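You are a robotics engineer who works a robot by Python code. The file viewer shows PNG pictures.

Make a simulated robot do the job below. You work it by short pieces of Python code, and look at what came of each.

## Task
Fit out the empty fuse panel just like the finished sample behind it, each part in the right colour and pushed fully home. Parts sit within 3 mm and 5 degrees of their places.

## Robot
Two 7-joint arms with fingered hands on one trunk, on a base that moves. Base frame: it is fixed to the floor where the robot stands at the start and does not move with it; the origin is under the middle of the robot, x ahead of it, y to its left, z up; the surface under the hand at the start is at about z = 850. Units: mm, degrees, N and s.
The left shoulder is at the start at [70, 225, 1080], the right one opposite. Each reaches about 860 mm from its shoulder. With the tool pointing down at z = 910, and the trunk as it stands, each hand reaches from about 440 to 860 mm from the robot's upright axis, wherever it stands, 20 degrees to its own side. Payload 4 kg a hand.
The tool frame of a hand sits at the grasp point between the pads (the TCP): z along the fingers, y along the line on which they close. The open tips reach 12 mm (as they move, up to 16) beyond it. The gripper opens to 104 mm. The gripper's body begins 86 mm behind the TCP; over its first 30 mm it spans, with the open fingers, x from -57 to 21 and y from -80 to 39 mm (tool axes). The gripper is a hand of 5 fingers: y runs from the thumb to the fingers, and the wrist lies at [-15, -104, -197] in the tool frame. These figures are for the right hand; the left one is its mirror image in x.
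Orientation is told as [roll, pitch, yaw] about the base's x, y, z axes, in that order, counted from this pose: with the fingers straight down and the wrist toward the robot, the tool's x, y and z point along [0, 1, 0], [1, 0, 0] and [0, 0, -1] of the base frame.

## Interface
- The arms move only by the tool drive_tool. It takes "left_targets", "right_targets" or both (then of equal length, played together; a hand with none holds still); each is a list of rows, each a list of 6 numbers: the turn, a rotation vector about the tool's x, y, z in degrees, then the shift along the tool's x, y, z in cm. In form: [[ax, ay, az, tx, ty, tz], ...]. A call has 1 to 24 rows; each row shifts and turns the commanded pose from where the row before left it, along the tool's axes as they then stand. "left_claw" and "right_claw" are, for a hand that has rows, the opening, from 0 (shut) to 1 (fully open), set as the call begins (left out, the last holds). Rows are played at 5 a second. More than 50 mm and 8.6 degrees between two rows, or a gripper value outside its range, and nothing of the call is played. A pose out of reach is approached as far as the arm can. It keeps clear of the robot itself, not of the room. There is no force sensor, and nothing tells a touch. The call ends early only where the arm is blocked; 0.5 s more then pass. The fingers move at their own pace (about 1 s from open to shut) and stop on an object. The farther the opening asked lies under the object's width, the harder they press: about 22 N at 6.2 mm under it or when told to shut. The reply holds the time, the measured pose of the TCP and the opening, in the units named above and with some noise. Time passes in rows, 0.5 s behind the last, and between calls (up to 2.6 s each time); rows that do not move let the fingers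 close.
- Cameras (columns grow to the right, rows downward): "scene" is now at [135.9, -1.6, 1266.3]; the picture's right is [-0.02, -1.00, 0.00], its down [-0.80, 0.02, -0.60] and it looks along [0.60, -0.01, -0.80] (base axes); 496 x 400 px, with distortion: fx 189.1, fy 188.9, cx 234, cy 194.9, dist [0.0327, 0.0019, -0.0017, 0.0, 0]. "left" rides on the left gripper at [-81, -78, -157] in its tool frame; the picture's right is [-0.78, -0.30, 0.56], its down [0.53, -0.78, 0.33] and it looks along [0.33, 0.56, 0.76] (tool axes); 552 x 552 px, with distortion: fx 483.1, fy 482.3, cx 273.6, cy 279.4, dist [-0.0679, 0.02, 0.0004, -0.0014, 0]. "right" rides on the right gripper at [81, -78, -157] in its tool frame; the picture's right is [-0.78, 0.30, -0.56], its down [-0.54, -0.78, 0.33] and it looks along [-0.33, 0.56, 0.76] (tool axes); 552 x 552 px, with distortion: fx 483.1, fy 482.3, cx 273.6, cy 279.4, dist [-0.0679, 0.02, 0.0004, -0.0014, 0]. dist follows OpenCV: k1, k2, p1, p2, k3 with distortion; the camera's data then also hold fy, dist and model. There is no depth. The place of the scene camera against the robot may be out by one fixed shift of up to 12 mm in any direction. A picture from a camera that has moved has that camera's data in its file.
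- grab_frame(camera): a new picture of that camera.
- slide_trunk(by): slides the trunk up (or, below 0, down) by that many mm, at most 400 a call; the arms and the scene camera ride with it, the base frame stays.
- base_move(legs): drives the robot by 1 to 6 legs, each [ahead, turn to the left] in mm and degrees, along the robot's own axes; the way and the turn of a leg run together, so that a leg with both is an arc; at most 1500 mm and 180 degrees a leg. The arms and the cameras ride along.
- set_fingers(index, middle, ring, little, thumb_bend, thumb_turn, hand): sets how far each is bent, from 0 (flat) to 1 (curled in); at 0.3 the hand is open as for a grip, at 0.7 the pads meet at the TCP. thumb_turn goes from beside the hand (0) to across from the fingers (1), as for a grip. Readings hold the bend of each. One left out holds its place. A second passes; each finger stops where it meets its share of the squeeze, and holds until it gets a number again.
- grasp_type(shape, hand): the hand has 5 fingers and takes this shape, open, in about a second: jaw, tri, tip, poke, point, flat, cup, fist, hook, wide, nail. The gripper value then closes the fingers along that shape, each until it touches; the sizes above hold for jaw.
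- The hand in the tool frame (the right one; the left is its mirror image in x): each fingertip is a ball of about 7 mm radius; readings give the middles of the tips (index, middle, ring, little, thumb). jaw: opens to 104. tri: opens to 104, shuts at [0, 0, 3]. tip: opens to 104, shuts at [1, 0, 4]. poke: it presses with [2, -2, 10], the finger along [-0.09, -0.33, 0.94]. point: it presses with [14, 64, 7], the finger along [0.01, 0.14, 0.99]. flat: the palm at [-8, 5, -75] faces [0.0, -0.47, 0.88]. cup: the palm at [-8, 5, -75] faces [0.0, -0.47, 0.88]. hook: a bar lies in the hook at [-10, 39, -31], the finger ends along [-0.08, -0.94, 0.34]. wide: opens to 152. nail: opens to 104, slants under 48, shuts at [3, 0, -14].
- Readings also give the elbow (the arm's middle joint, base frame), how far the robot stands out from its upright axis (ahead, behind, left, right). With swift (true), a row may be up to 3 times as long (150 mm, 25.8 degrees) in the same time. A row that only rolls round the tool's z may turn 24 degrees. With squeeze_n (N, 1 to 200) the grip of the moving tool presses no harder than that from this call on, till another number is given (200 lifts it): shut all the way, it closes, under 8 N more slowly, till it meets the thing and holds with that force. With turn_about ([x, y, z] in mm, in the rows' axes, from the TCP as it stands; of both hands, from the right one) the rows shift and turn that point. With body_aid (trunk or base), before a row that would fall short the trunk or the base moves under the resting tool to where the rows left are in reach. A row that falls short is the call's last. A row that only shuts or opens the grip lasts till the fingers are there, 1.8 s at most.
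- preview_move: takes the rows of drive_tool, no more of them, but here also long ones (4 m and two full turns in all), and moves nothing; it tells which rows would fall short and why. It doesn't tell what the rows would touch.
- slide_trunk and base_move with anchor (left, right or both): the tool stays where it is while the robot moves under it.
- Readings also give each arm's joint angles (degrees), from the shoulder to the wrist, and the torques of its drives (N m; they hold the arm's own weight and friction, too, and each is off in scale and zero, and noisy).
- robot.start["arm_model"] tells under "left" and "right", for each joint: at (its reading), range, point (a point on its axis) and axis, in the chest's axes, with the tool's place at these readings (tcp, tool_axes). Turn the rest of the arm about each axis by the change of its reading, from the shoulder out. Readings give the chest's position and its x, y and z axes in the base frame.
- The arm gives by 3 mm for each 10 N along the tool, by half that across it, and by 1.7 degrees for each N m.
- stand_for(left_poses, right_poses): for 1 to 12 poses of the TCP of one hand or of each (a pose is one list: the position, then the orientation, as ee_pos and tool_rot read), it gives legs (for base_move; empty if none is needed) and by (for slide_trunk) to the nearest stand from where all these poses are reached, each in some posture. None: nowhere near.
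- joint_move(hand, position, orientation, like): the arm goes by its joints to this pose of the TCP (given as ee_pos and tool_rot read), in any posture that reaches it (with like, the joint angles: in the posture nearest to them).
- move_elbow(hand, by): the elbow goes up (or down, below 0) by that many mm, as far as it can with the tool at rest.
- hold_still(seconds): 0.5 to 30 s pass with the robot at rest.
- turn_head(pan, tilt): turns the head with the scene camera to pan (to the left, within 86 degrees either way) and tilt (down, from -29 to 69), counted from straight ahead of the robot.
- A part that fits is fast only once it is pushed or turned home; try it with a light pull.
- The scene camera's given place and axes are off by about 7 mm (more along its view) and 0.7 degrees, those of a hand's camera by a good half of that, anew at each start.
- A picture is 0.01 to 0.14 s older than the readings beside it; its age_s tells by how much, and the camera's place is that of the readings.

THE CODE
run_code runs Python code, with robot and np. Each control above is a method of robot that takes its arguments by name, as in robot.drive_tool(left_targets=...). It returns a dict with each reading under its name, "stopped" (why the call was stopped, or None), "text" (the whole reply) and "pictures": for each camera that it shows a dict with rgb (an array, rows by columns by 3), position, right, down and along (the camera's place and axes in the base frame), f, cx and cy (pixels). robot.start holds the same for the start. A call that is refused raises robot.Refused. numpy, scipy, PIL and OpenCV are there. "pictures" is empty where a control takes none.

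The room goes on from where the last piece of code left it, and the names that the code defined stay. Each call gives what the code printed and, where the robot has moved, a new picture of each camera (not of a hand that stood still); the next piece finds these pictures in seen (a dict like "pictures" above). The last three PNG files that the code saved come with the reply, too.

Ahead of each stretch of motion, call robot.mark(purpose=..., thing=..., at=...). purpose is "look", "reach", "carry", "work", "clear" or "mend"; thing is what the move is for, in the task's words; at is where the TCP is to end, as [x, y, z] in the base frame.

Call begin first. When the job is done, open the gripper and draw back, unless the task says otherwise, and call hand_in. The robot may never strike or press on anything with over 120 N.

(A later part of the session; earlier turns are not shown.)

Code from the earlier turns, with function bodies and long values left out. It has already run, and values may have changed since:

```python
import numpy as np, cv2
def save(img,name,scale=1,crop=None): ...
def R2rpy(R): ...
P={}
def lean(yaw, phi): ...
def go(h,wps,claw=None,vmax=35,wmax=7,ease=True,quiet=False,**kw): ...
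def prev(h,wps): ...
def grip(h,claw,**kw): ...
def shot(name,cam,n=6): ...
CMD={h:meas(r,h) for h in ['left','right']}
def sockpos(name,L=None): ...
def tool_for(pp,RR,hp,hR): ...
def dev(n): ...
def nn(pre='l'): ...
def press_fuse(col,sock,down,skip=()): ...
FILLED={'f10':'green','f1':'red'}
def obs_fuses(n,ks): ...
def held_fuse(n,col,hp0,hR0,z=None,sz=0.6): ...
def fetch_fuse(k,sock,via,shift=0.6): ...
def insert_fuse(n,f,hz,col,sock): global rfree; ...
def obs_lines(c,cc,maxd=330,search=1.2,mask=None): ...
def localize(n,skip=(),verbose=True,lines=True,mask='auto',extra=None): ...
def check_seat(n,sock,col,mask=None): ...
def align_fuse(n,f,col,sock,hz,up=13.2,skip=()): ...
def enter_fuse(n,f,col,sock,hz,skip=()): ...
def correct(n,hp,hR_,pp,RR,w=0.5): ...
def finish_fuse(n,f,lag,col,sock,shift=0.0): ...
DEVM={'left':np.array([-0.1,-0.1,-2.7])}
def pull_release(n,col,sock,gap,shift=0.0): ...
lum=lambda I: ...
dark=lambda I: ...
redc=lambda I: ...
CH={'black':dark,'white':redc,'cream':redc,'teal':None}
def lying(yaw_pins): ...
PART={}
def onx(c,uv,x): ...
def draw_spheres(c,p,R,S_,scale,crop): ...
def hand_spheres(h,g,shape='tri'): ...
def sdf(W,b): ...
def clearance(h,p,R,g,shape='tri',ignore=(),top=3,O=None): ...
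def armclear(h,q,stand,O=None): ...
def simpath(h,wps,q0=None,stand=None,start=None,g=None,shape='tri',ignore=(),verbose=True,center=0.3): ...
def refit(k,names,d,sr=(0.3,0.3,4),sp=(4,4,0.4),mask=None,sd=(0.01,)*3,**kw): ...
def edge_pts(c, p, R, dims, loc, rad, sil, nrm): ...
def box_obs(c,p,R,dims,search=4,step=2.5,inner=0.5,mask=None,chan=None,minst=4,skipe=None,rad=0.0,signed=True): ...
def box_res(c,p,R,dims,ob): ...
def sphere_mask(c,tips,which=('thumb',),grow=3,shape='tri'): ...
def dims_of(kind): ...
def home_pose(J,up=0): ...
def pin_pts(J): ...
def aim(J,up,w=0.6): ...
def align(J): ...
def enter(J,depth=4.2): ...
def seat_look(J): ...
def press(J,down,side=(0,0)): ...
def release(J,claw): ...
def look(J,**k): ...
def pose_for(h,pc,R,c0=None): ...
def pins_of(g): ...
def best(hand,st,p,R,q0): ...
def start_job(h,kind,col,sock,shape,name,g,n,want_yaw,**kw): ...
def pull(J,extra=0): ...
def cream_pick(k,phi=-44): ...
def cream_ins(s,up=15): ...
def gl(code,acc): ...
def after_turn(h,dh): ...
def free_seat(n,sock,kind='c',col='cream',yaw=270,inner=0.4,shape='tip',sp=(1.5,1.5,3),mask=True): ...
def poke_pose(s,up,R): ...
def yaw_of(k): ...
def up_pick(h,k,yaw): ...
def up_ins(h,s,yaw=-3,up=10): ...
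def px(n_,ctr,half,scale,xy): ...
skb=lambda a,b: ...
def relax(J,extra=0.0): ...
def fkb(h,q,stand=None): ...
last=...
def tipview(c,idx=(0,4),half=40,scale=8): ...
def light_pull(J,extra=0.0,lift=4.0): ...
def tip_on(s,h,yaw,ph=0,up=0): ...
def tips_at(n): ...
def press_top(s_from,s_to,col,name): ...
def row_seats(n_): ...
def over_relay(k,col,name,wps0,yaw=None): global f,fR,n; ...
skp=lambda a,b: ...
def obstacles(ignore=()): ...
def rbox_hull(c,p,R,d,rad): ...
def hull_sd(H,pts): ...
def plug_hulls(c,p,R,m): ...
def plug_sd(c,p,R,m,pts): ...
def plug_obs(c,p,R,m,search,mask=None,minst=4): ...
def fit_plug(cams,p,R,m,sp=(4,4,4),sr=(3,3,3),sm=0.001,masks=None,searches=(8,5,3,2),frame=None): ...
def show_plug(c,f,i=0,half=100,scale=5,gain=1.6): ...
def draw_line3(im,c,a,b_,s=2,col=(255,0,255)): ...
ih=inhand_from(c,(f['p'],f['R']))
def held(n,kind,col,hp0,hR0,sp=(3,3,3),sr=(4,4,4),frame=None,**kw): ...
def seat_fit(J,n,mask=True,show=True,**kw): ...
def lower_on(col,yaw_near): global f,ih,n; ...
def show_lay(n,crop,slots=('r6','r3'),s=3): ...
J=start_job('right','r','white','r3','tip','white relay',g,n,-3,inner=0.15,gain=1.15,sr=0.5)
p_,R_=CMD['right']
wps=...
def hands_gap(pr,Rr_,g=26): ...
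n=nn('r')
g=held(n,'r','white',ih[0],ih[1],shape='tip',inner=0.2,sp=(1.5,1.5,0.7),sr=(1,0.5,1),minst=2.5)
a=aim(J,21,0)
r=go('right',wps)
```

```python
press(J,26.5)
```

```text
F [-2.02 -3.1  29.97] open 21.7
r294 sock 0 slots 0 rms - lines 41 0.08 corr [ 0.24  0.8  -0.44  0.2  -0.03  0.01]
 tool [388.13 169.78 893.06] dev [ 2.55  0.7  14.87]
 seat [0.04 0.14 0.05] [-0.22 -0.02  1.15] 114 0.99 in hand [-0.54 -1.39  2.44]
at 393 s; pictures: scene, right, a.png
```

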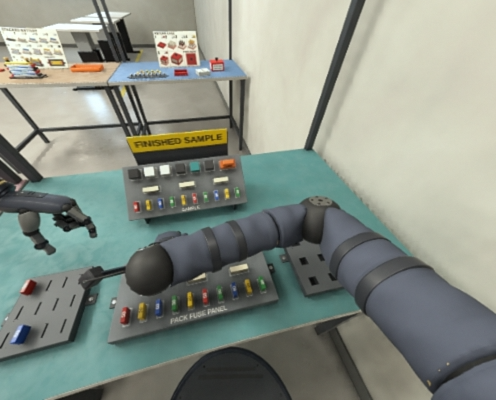

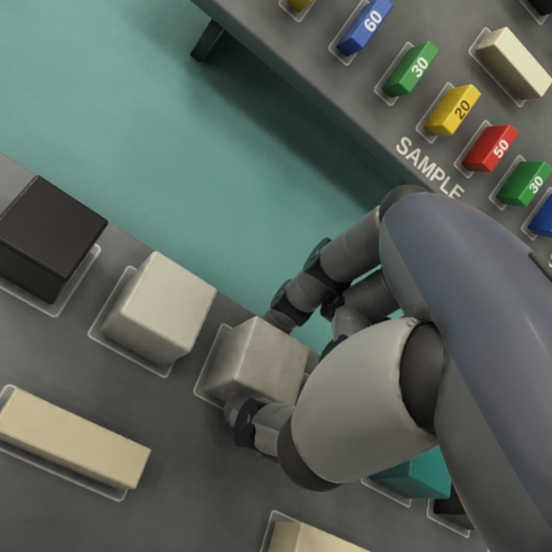

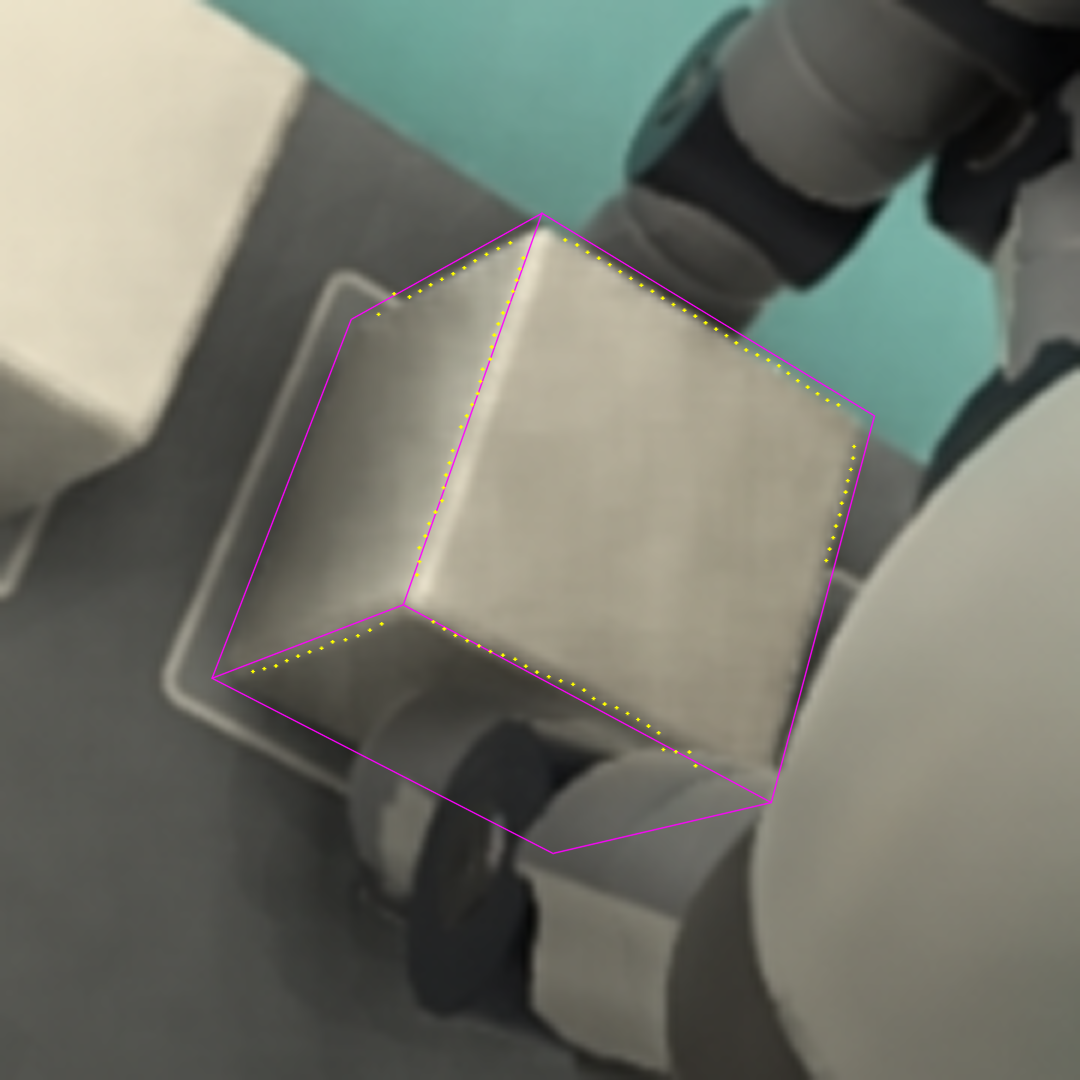

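```python
dg=light_pull(J,0.0,4.6)
print('dg',dg)
```

```text
pull F [ 1.52 -0.94 -6.52]
r295 sock 0 slots 0 rms - lines 46 0.11 corr [ 0.62  1.5  -0.73  0.21 -0.02  0.04]
 tool [388.49 169.22 895.48] dev [ 2.91  0.13 -3.14]
 seat [0.01 0.2  0.23] [-0.11  0.04  1.08] 99 0.95 in hand [ 0.1  -1.78  4.69]
 gap 0.05 -> 0.23
dg 0.17930238204951365
at 394 s; pictures: scene, left, a.png
```

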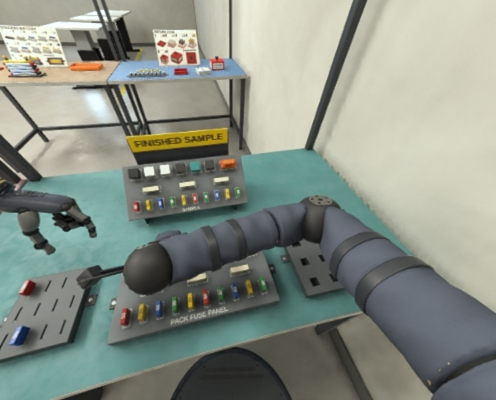

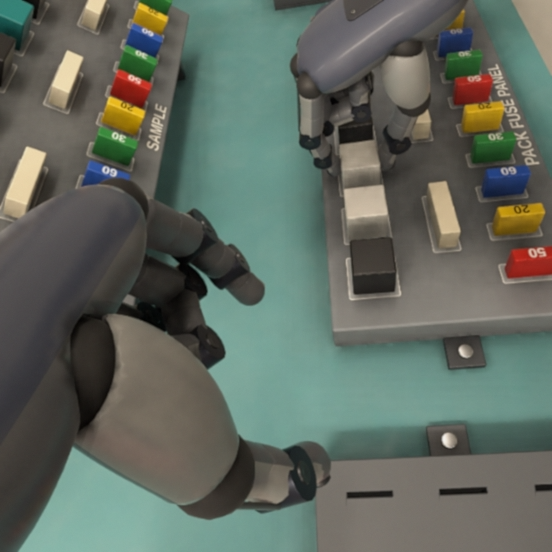

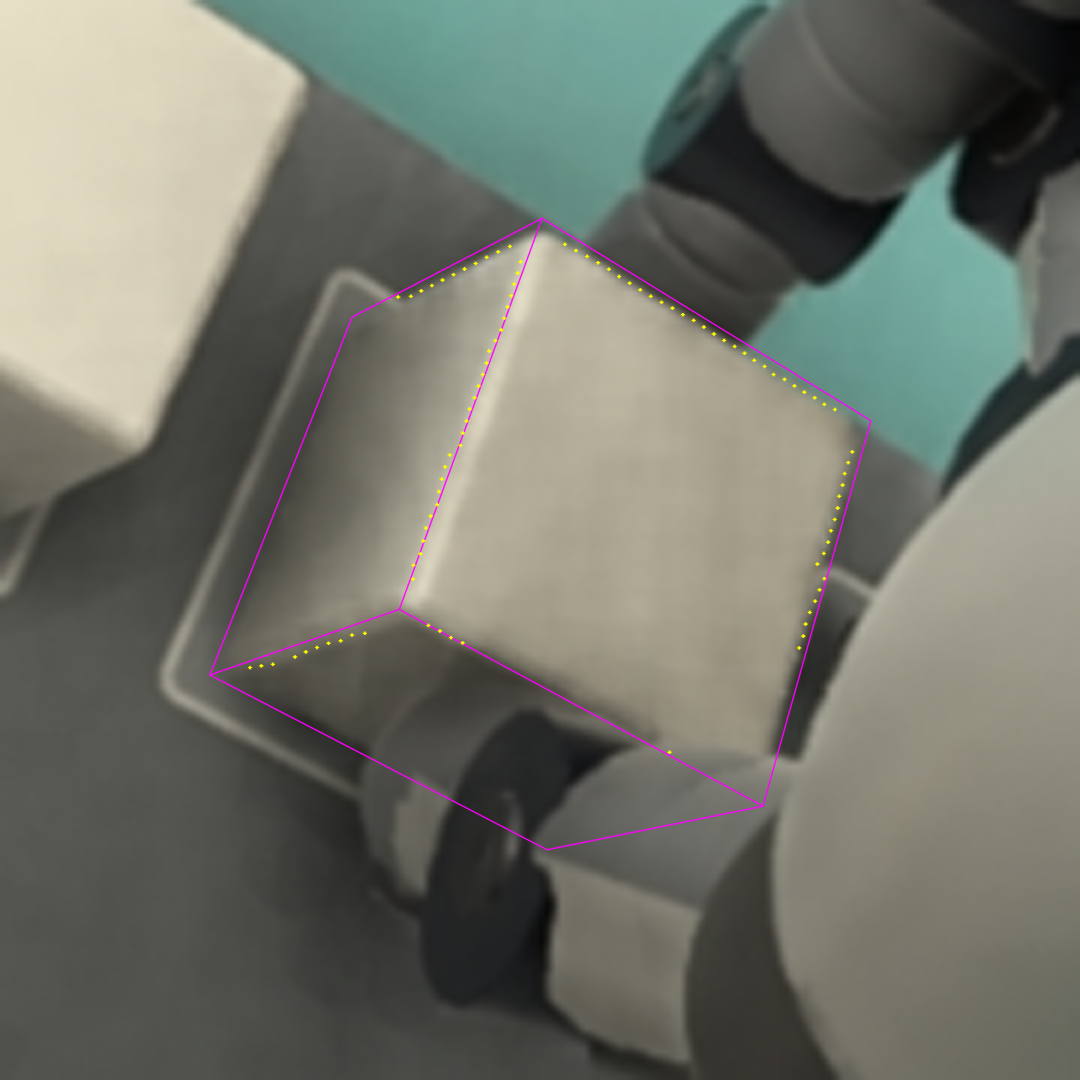

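```python
n=nn('r');shot(n,'right');localize(n,tuple(FILLED)+('r3',))
import inspect
print(CH.keys())
for s,k,c,y,inn in (('r1','r','black',0,0.15),('r2','r','white',0,0.15),('c1','c','cream',270,0.4)):
    try:
        g=free_seat(n,s,k,c,y,inn,sp=(0.25,0.25,3))
    except Exception as e: print(s,'ERR',e)
nl=nn('l');shot(nl,'left');localize(nl,tuple(FILLED)+('r3',))
try: row_seats(nl)
except Exception as e: print('ERR',e)
from PIL import Image
im=P[nl]['rgb'] if 'rgb' in P[nl] else None
print(P[nl].keys())
Image.fromarray(np.clip(im,0,255).astype(np.uint8)).crop((280,0,552,380)).resize((272*3,380*3),Image.BICUBIC).save('a.png')
```

```text
r296 sock 0 slots 0 rms - lines 48 0.13 corr [ 0.62  1.5  -0.76  0.21 -0.01  0.03]
dict_keys(['black', 'white', 'cream', 'teal', 'orange'])
r296 r1 [-0.11  0.29  0.14] [ 0.1  2.1 -0.7] 150 1.0 [0.21 0.06 0.34] tool [ -3.22 -91.83  17.85] meas [ -4.1  -93.35  18.3 ] corr [ 0.62  1.5  -0.76]
r296 r2 [ 0.18  0.07 -0.1 ] [-0.6  0.  -0.1] 152 0.97 [0.19 0.11 0.32] tool [ -0.72 -45.91  17.85] meas [ -1.6  -47.42  18.3 ] corr [ 0.62  1.5  -0.76]
r296 c1 [0.14 0.3  0.01] [-0.1 -0.8  0.9] 170 0.94 [0.12 0.15 0.43] tool [ 51.94 -53.8   17.85] meas [ 51.05 -55.32  18.3 ] corr [ 0.62  1.5  -0.76]
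no features l297
l297 ['f2 0.17', 'f3 0.44', 'f4 0.36', 'f5 0.25', 'f6 0.90', 'f7 0.68', 'f8 0.67']
dict_keys(['position', 'right', 'down', 'along', 'f', 'cx', 'cy', 'fy', 'dist', 'model', 'age_s', 'rgb', 'cmd', 'meas', 'q', 'tips', 'cam', 'corr'])
at 394 s; pictures: a.png
```

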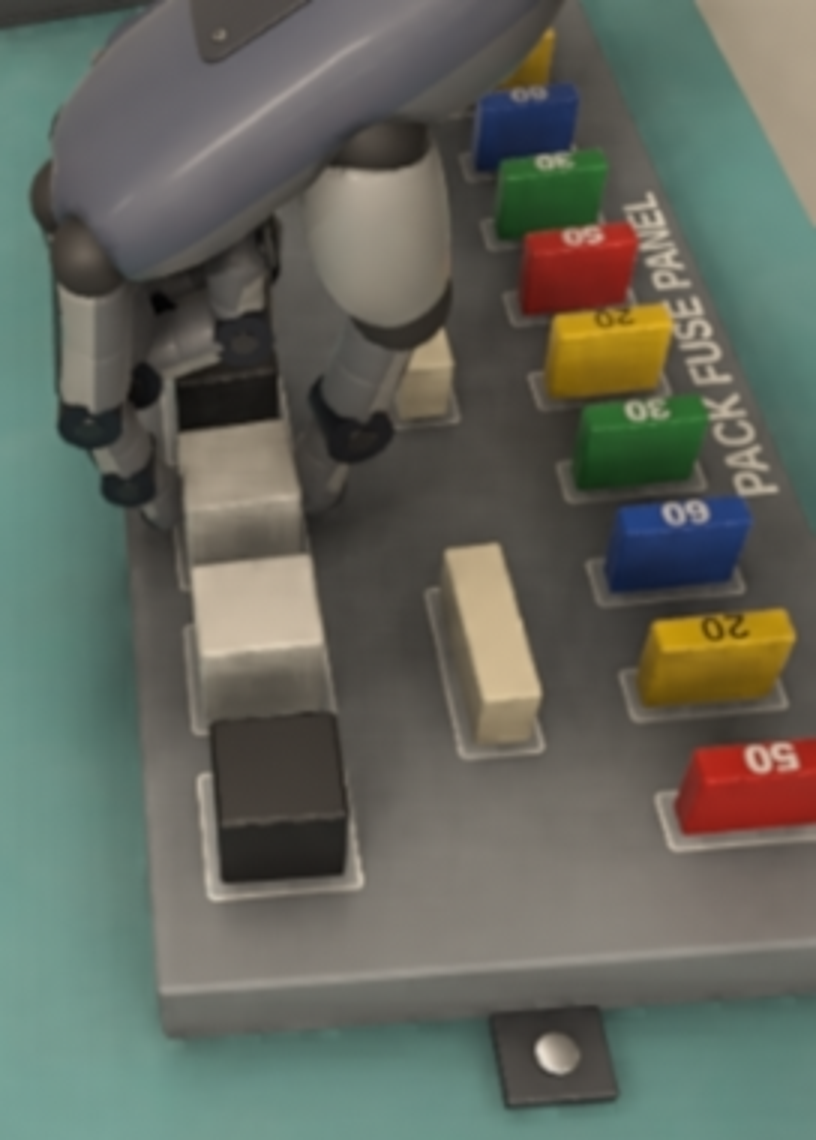

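```python
p0,Rc=CMD['right']
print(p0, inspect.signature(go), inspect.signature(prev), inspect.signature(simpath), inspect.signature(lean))
wps=[(np.r_[p0[:2],925.0],Rc),(np.array([384,150,965.0]),Rc),(np.array([372,40,1000.0]),lean(-12,0)),(np.array([360,-130,1015.0]),lean(-25,0))]
print(prev('right',wps))
print(lean(-4,0).round(2),Rc.round(2))
```

```text
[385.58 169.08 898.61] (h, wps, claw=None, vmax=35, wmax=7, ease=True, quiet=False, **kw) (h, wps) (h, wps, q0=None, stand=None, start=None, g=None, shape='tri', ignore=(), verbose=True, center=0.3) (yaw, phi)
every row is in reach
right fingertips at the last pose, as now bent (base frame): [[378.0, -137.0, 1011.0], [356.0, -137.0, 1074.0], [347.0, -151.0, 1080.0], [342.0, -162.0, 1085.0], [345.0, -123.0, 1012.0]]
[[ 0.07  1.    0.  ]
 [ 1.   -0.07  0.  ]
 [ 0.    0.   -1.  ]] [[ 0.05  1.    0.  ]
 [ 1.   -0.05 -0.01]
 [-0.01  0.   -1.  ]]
at 394 s; pictures: scene
```

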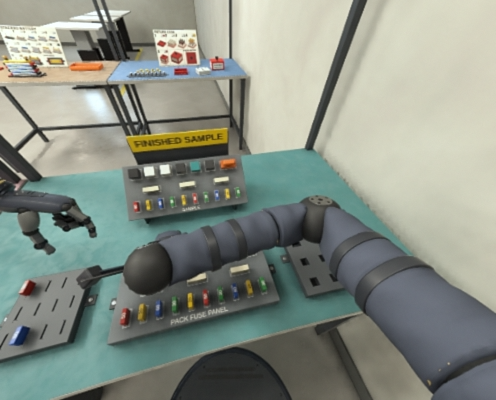

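```python
for tgt in ([(np.array([372,40,1000.0]),lean(-12,0)),(np.array([360,-130,1015.0]),lean(-25,0))],
            [(np.array([385,60,990.0]),lean(-8,0)),(np.array([395,-130,1000.0]),lean(-14,0))],
            [(np.array([372,120,1010.0]),lean(-4,0))]):
    w=[(np.r_[p0[:2],925.0],Rc),(np.array([384,150,965.0]),Rc)]+tgt
    try:
        r=simpath('right',w,g=27,shape='tip',ignore=('r3',))
    except Exception as e: print('ERR',e)
```

```text
err 0.0 margin 11 q [  72.   -5.  -90.  110.   37. -104.   96.] elb [ 316. -146. 1088.] cam 107
  err 0.0 margin 8 q [  76.   -3.  -85.  114.   42. -107.   95.] elb [ 320. -162. 1110.] cam 107
  err 0.0 margin 2 q [  80.   14.  -80.  129.   50. -113.  100.] elb [ 298. -255. 1133.] cam 107
  err 0.0 margin 3 q [  83.   46.  -76.  140.   56. -106.   96.] elb [ 181. -396. 1160.] cam 107
  hand (30.8, 'r4', 'index0') arm (55.5, 'wall')
  err 0.0 margin 11 q [  72.   -5.  -90.  110.   37. -104.   96.] elb [ 316. -146. 1088.] cam 107
  err 0.0 margin 8 q [  76.   -3.  -85.  114.   42. -107.   95.] elb [ 320. -162. 1110.] cam 107
  err 0.0 margin 7 q [  80.   12.  -82.  125.   48. -108.   96.] elb [ 302. -245. 1130.] cam 107
  err 0.0 margin 8 q [ 81.  48. -78. 134.  53. -93.  81.] elb [ 170. -402. 1155.] cam 107
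  hand (30.8, 'r4', 'index0') arm (48.1, 'wall')
  err 0.0 margin 11 q [  72.   -5.  -90.  110.   37. -104.   96.] elb [ 316. -146. 1088.] cam 107
  err 0.0 margin 8 q [  76.   -3.  -85.  114.   42. -107.   95.] elb [ 320. -162. 1110.] cam 107
  err 0.0 margin 3 q [  80.    1.  -80.  120.   49. -112.   96.] elb [ 321. -185. 1135.] cam 107
  hand (30.8, 'r4', 'index0') arm (124.3, 'o')
at 394 s; pictures: none, as the robot has not moved
```

```python
J['zt']+=0.3
via=release(J,0.39)
print(via[0])
end=np.array([385,-25,1010.0])
robot.mark(purpose='clear',thing='white relay',at=[float(v) for v in end])
w=[via,(np.array([385,160,960.0]),Rc),(np.array([385,90,995.0]),lean(-5,0)),(end,lean(-6,0))]
r=go('right',w,vmax=35)
print(last['right_ee_pos'] if isinstance(last,dict) and 'right_ee_pos' in last else r)
```

```text
[385.58 169.08 920.31]
t=396.7 right pos [ 386.4  -26.9 1010.9] rot [0.0, 0.2, -6.2] dev [ 1.4 -1.9  0.9] rdev [ 0.   0.2 -0.2] open 40.6 q [91.5, 30.5, -87.1, 132.0, 56.6, -93.7, 91.7] elb [247.4, -336.4, 1199.0] chestz 1187.8 stopped None
[386.4, -26.9, 1010.9]
at 397 s; pictures: scene, right
```

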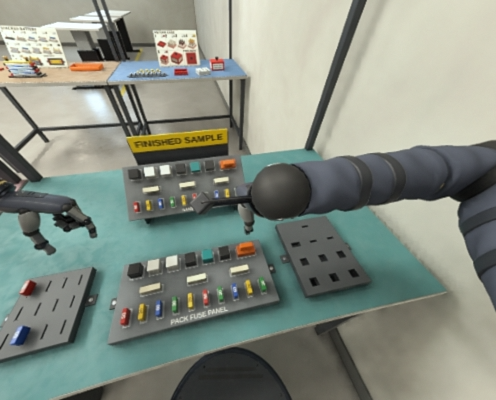

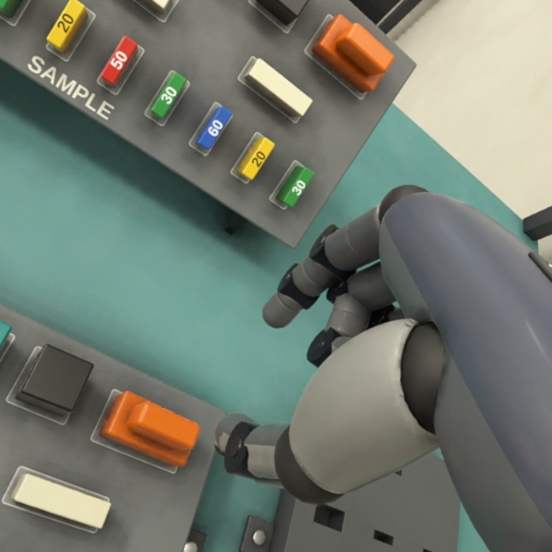

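```python
fr=[robot.grab_frame(camera='scene') for _ in range(8)]
def rgb_of(x,cam):
    if 'rgb' in x: return x['rgb']
    return x['pictures'][cam]['rgb']
sc=np.mean([rgb_of(x,'scene').astype(float) for x in fr],0)
Image.fromarray(sc.clip(0,255).astype(np.uint8)).crop((95,140,295,350)).resize((1000,1050),Image.LANCZOS).save('a.png')
nl=nn('l');shot(nl,'left');localize(nl,tuple(FILLED))
Image.fromarray(np.clip(P[nl]['rgb'],0,255).astype(np.uint8)).resize((1104,1104),Image.BICUBIC).save('b.png')
row_seats(nl)
for s,k,c,y,inn in (('r1','r','black',0,0.15),('r2','r','white',0,0.15),('r3','r','white',0,0.15),('r4','r','black',0,0.15),('r5','r','teal',0,0.15),('r6','r','black',0,0.15),('c1','c','cream',270,0.4),('c2','c','cream',270,0.4),('c3','c','cream',270,0.4)):
    try: g=free_seat(nl,s,k,c,y,inn,sp=(0.25,0.25,3),mask=False)
    except Exception as e: print(s,'ERR',e)
n=nn('r');shot(n,'right');localize(n,tuple(FILLED))
for s,k,c,y,inn in (('r6','r','black',0,0.15),('c3','c','cream',270,0.4)):
    try: g=free_seat(n,s,k,c,y,inn,sp=(0.25,0.25,3),mask=False)
    except Exception as e: print(s,'ERR',e)
print(FILLED)
```

```text
no features l298
l298 ['f2 -0.28', 'f3 -0.06', 'f4 -0.10', 'f5 -0.25', 'f6 0.28', 'f7 0.05', 'f8 0.16']
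l298 r1 [ 0.07 -0.01 -0.71] [-0.5  1.1 -1.8] 84 1.0 [0.1  0.24 0.39] tool [ 54.87 102.64 109.96] meas [ 55.8  103.15 108.7 ] corr [0. 0. 0.]
l298 r2 [-0.06  0.01 -0.59] [-0.3  0.6 -0.2] 69 0.99 [0.13 0.25 0.31] tool [ 57.37 148.57 109.96] meas [ 58.3  149.08 108.7 ] corr [0. 0. 0.]
l298 r3 [-0.06  0.01 -0.28] [-0.6  0.6  0.4] 68 0.96 [0.13 0.25 0.28] tool [ 59.87 194.49 109.96] meas [ 60.8  195.01 108.7 ] corr [0. 0. 0.]
l298 r4 [-0.1   0.   -1.46] [ 0.1  1.2 -0.7] 67 0.96 [0.13 0.25 0.27] tool [ 62.37 240.42 109.96] meas [ 63.3  240.93 108.7 ] corr [0. 0. 0.]
l298 r5 [-0.11  0.01 -0.29] [-0.7  0.5 -0.9] 66 0.97 [0.12 0.25 0.26] tool [ 64.87 286.35 109.96] meas [ 65.8  286.86 108.7 ] corr [0. 0. 0.]
l298 r6 [-0.24  0.01 -1.14] [-0.4  0.9 -1.2] 58 0.97 [0.15 0.25 0.26] tool [ 67.38 332.28 109.96] meas [ 68.3  332.79 108.7 ] corr [0. 0. 0.]
l298 c1 [-0.14  0.07 -0.68] [-0.4 -0.1  1.1] 70 0.96 [0.16 0.24 0.36] tool [110.03 140.67 109.96] meas [110.95 141.18 108.7 ] corr [0. 0. 0.]
l298 c2 [-0.16  0.04 -0.71] [-0.3  0.3  0.4] 57 0.95 [0.15 0.24 0.34] tool [116.01 250.5  109.96] meas [116.93 251.01 108.7 ] corr [0. 0. 0.]
l298 c3 [-0.24  0.04 -0.48] [-0.2 -0.5  0.1] 46 0.96 [0.16 0.25 0.37] tool [121.99 360.33 109.96] meas [122.91 360.84 108.7 ] corr [0. 0. 0.]
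r299 sock 0 slots 0 rms - lines 40 0.11 corr [ 0.54  1.92 -0.7   0.28 -0.06  0.02]
r299 r6 [ 0.07  0.   -0.8 ] [-0.2  1.4  1.4] 93 0.98 [0.22 0.14 0.84] tool [  8.11 -56.11 132.51] meas [  7.2  -58.31 133.3 ] corr [ 0.54  1.92 -0.7 ]
r299 c3 [-0.05  0.12  0.06] [-0.4 -0.8  0.2] 110 1.0 [0.13 0.22 0.77] tool [ 62.73 -28.06 132.51] meas [ 61.81 -30.26 133.3 ] corr [ 0.54  1.92 -0.7 ]
{'f10': 'green', 'f1': 'red', 'f2': 'yellow', 'f3': 'blue', 'f4': 'green', 'f5': 'yellow', 'f6': 'red', 'f7': 'green', 'f8': 'blue', 'f9': 'yellow', 'r1': 'black', 'c1': 'cream', 'c2': 'cream', 'c3': 'cream', 'r2': 'white', 'r4': 'black', 'r5': 'teal', 'o': 'orange', 'r6': 'black', 'r3': 'white'}
at 397 s; pictures: a.png, b.png
```

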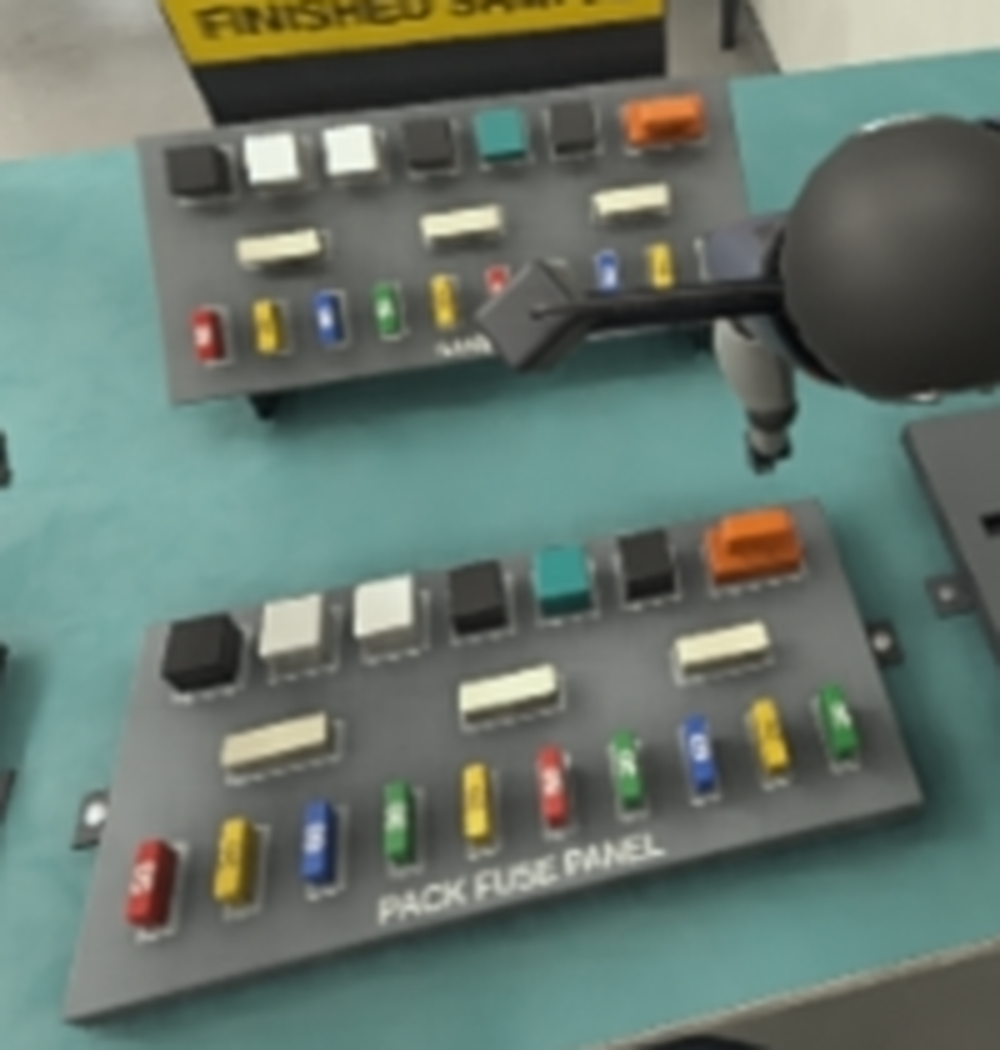

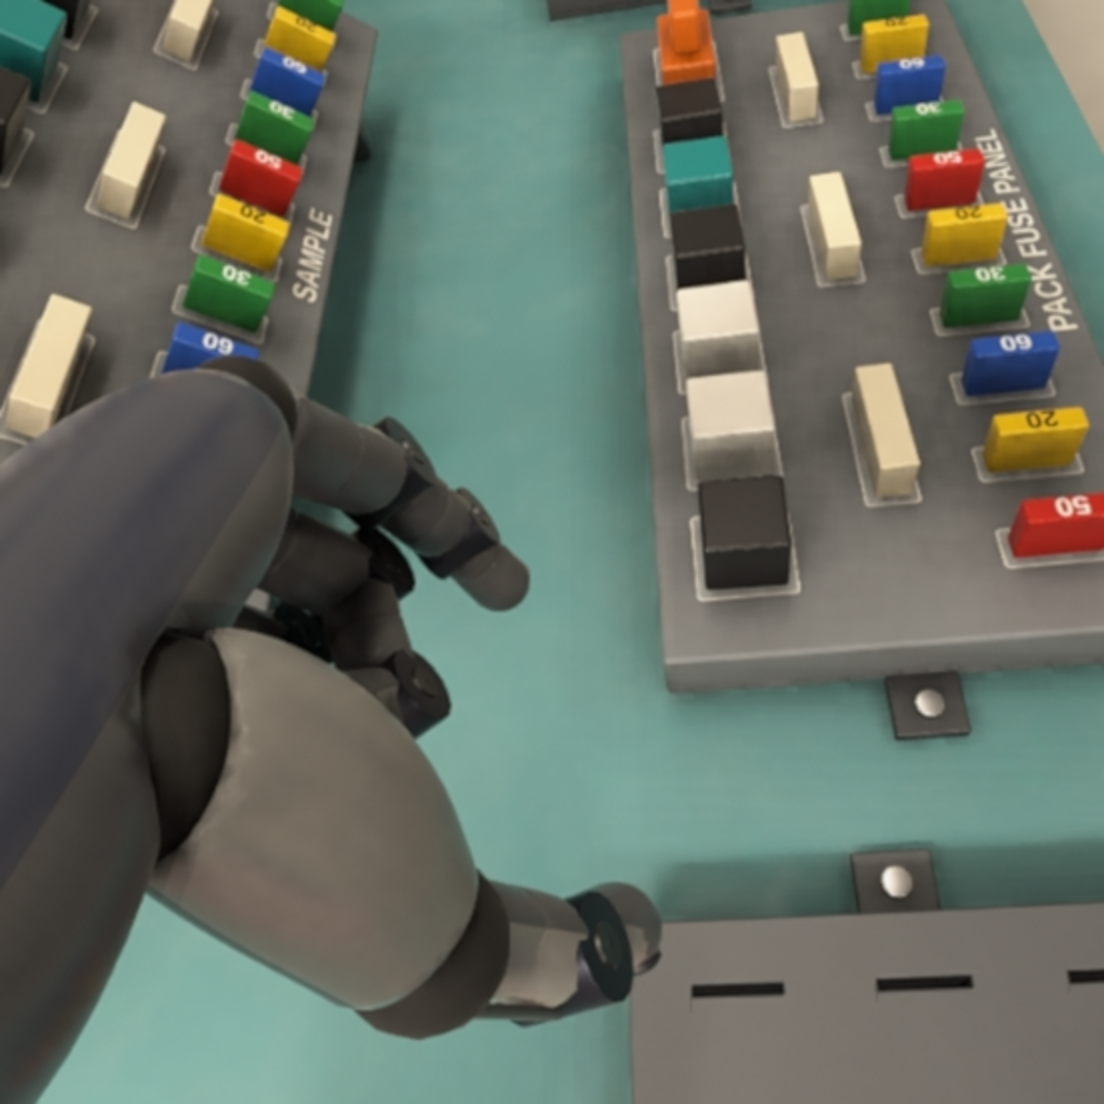

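Request:
hand_in()

```text
Handed in.
```

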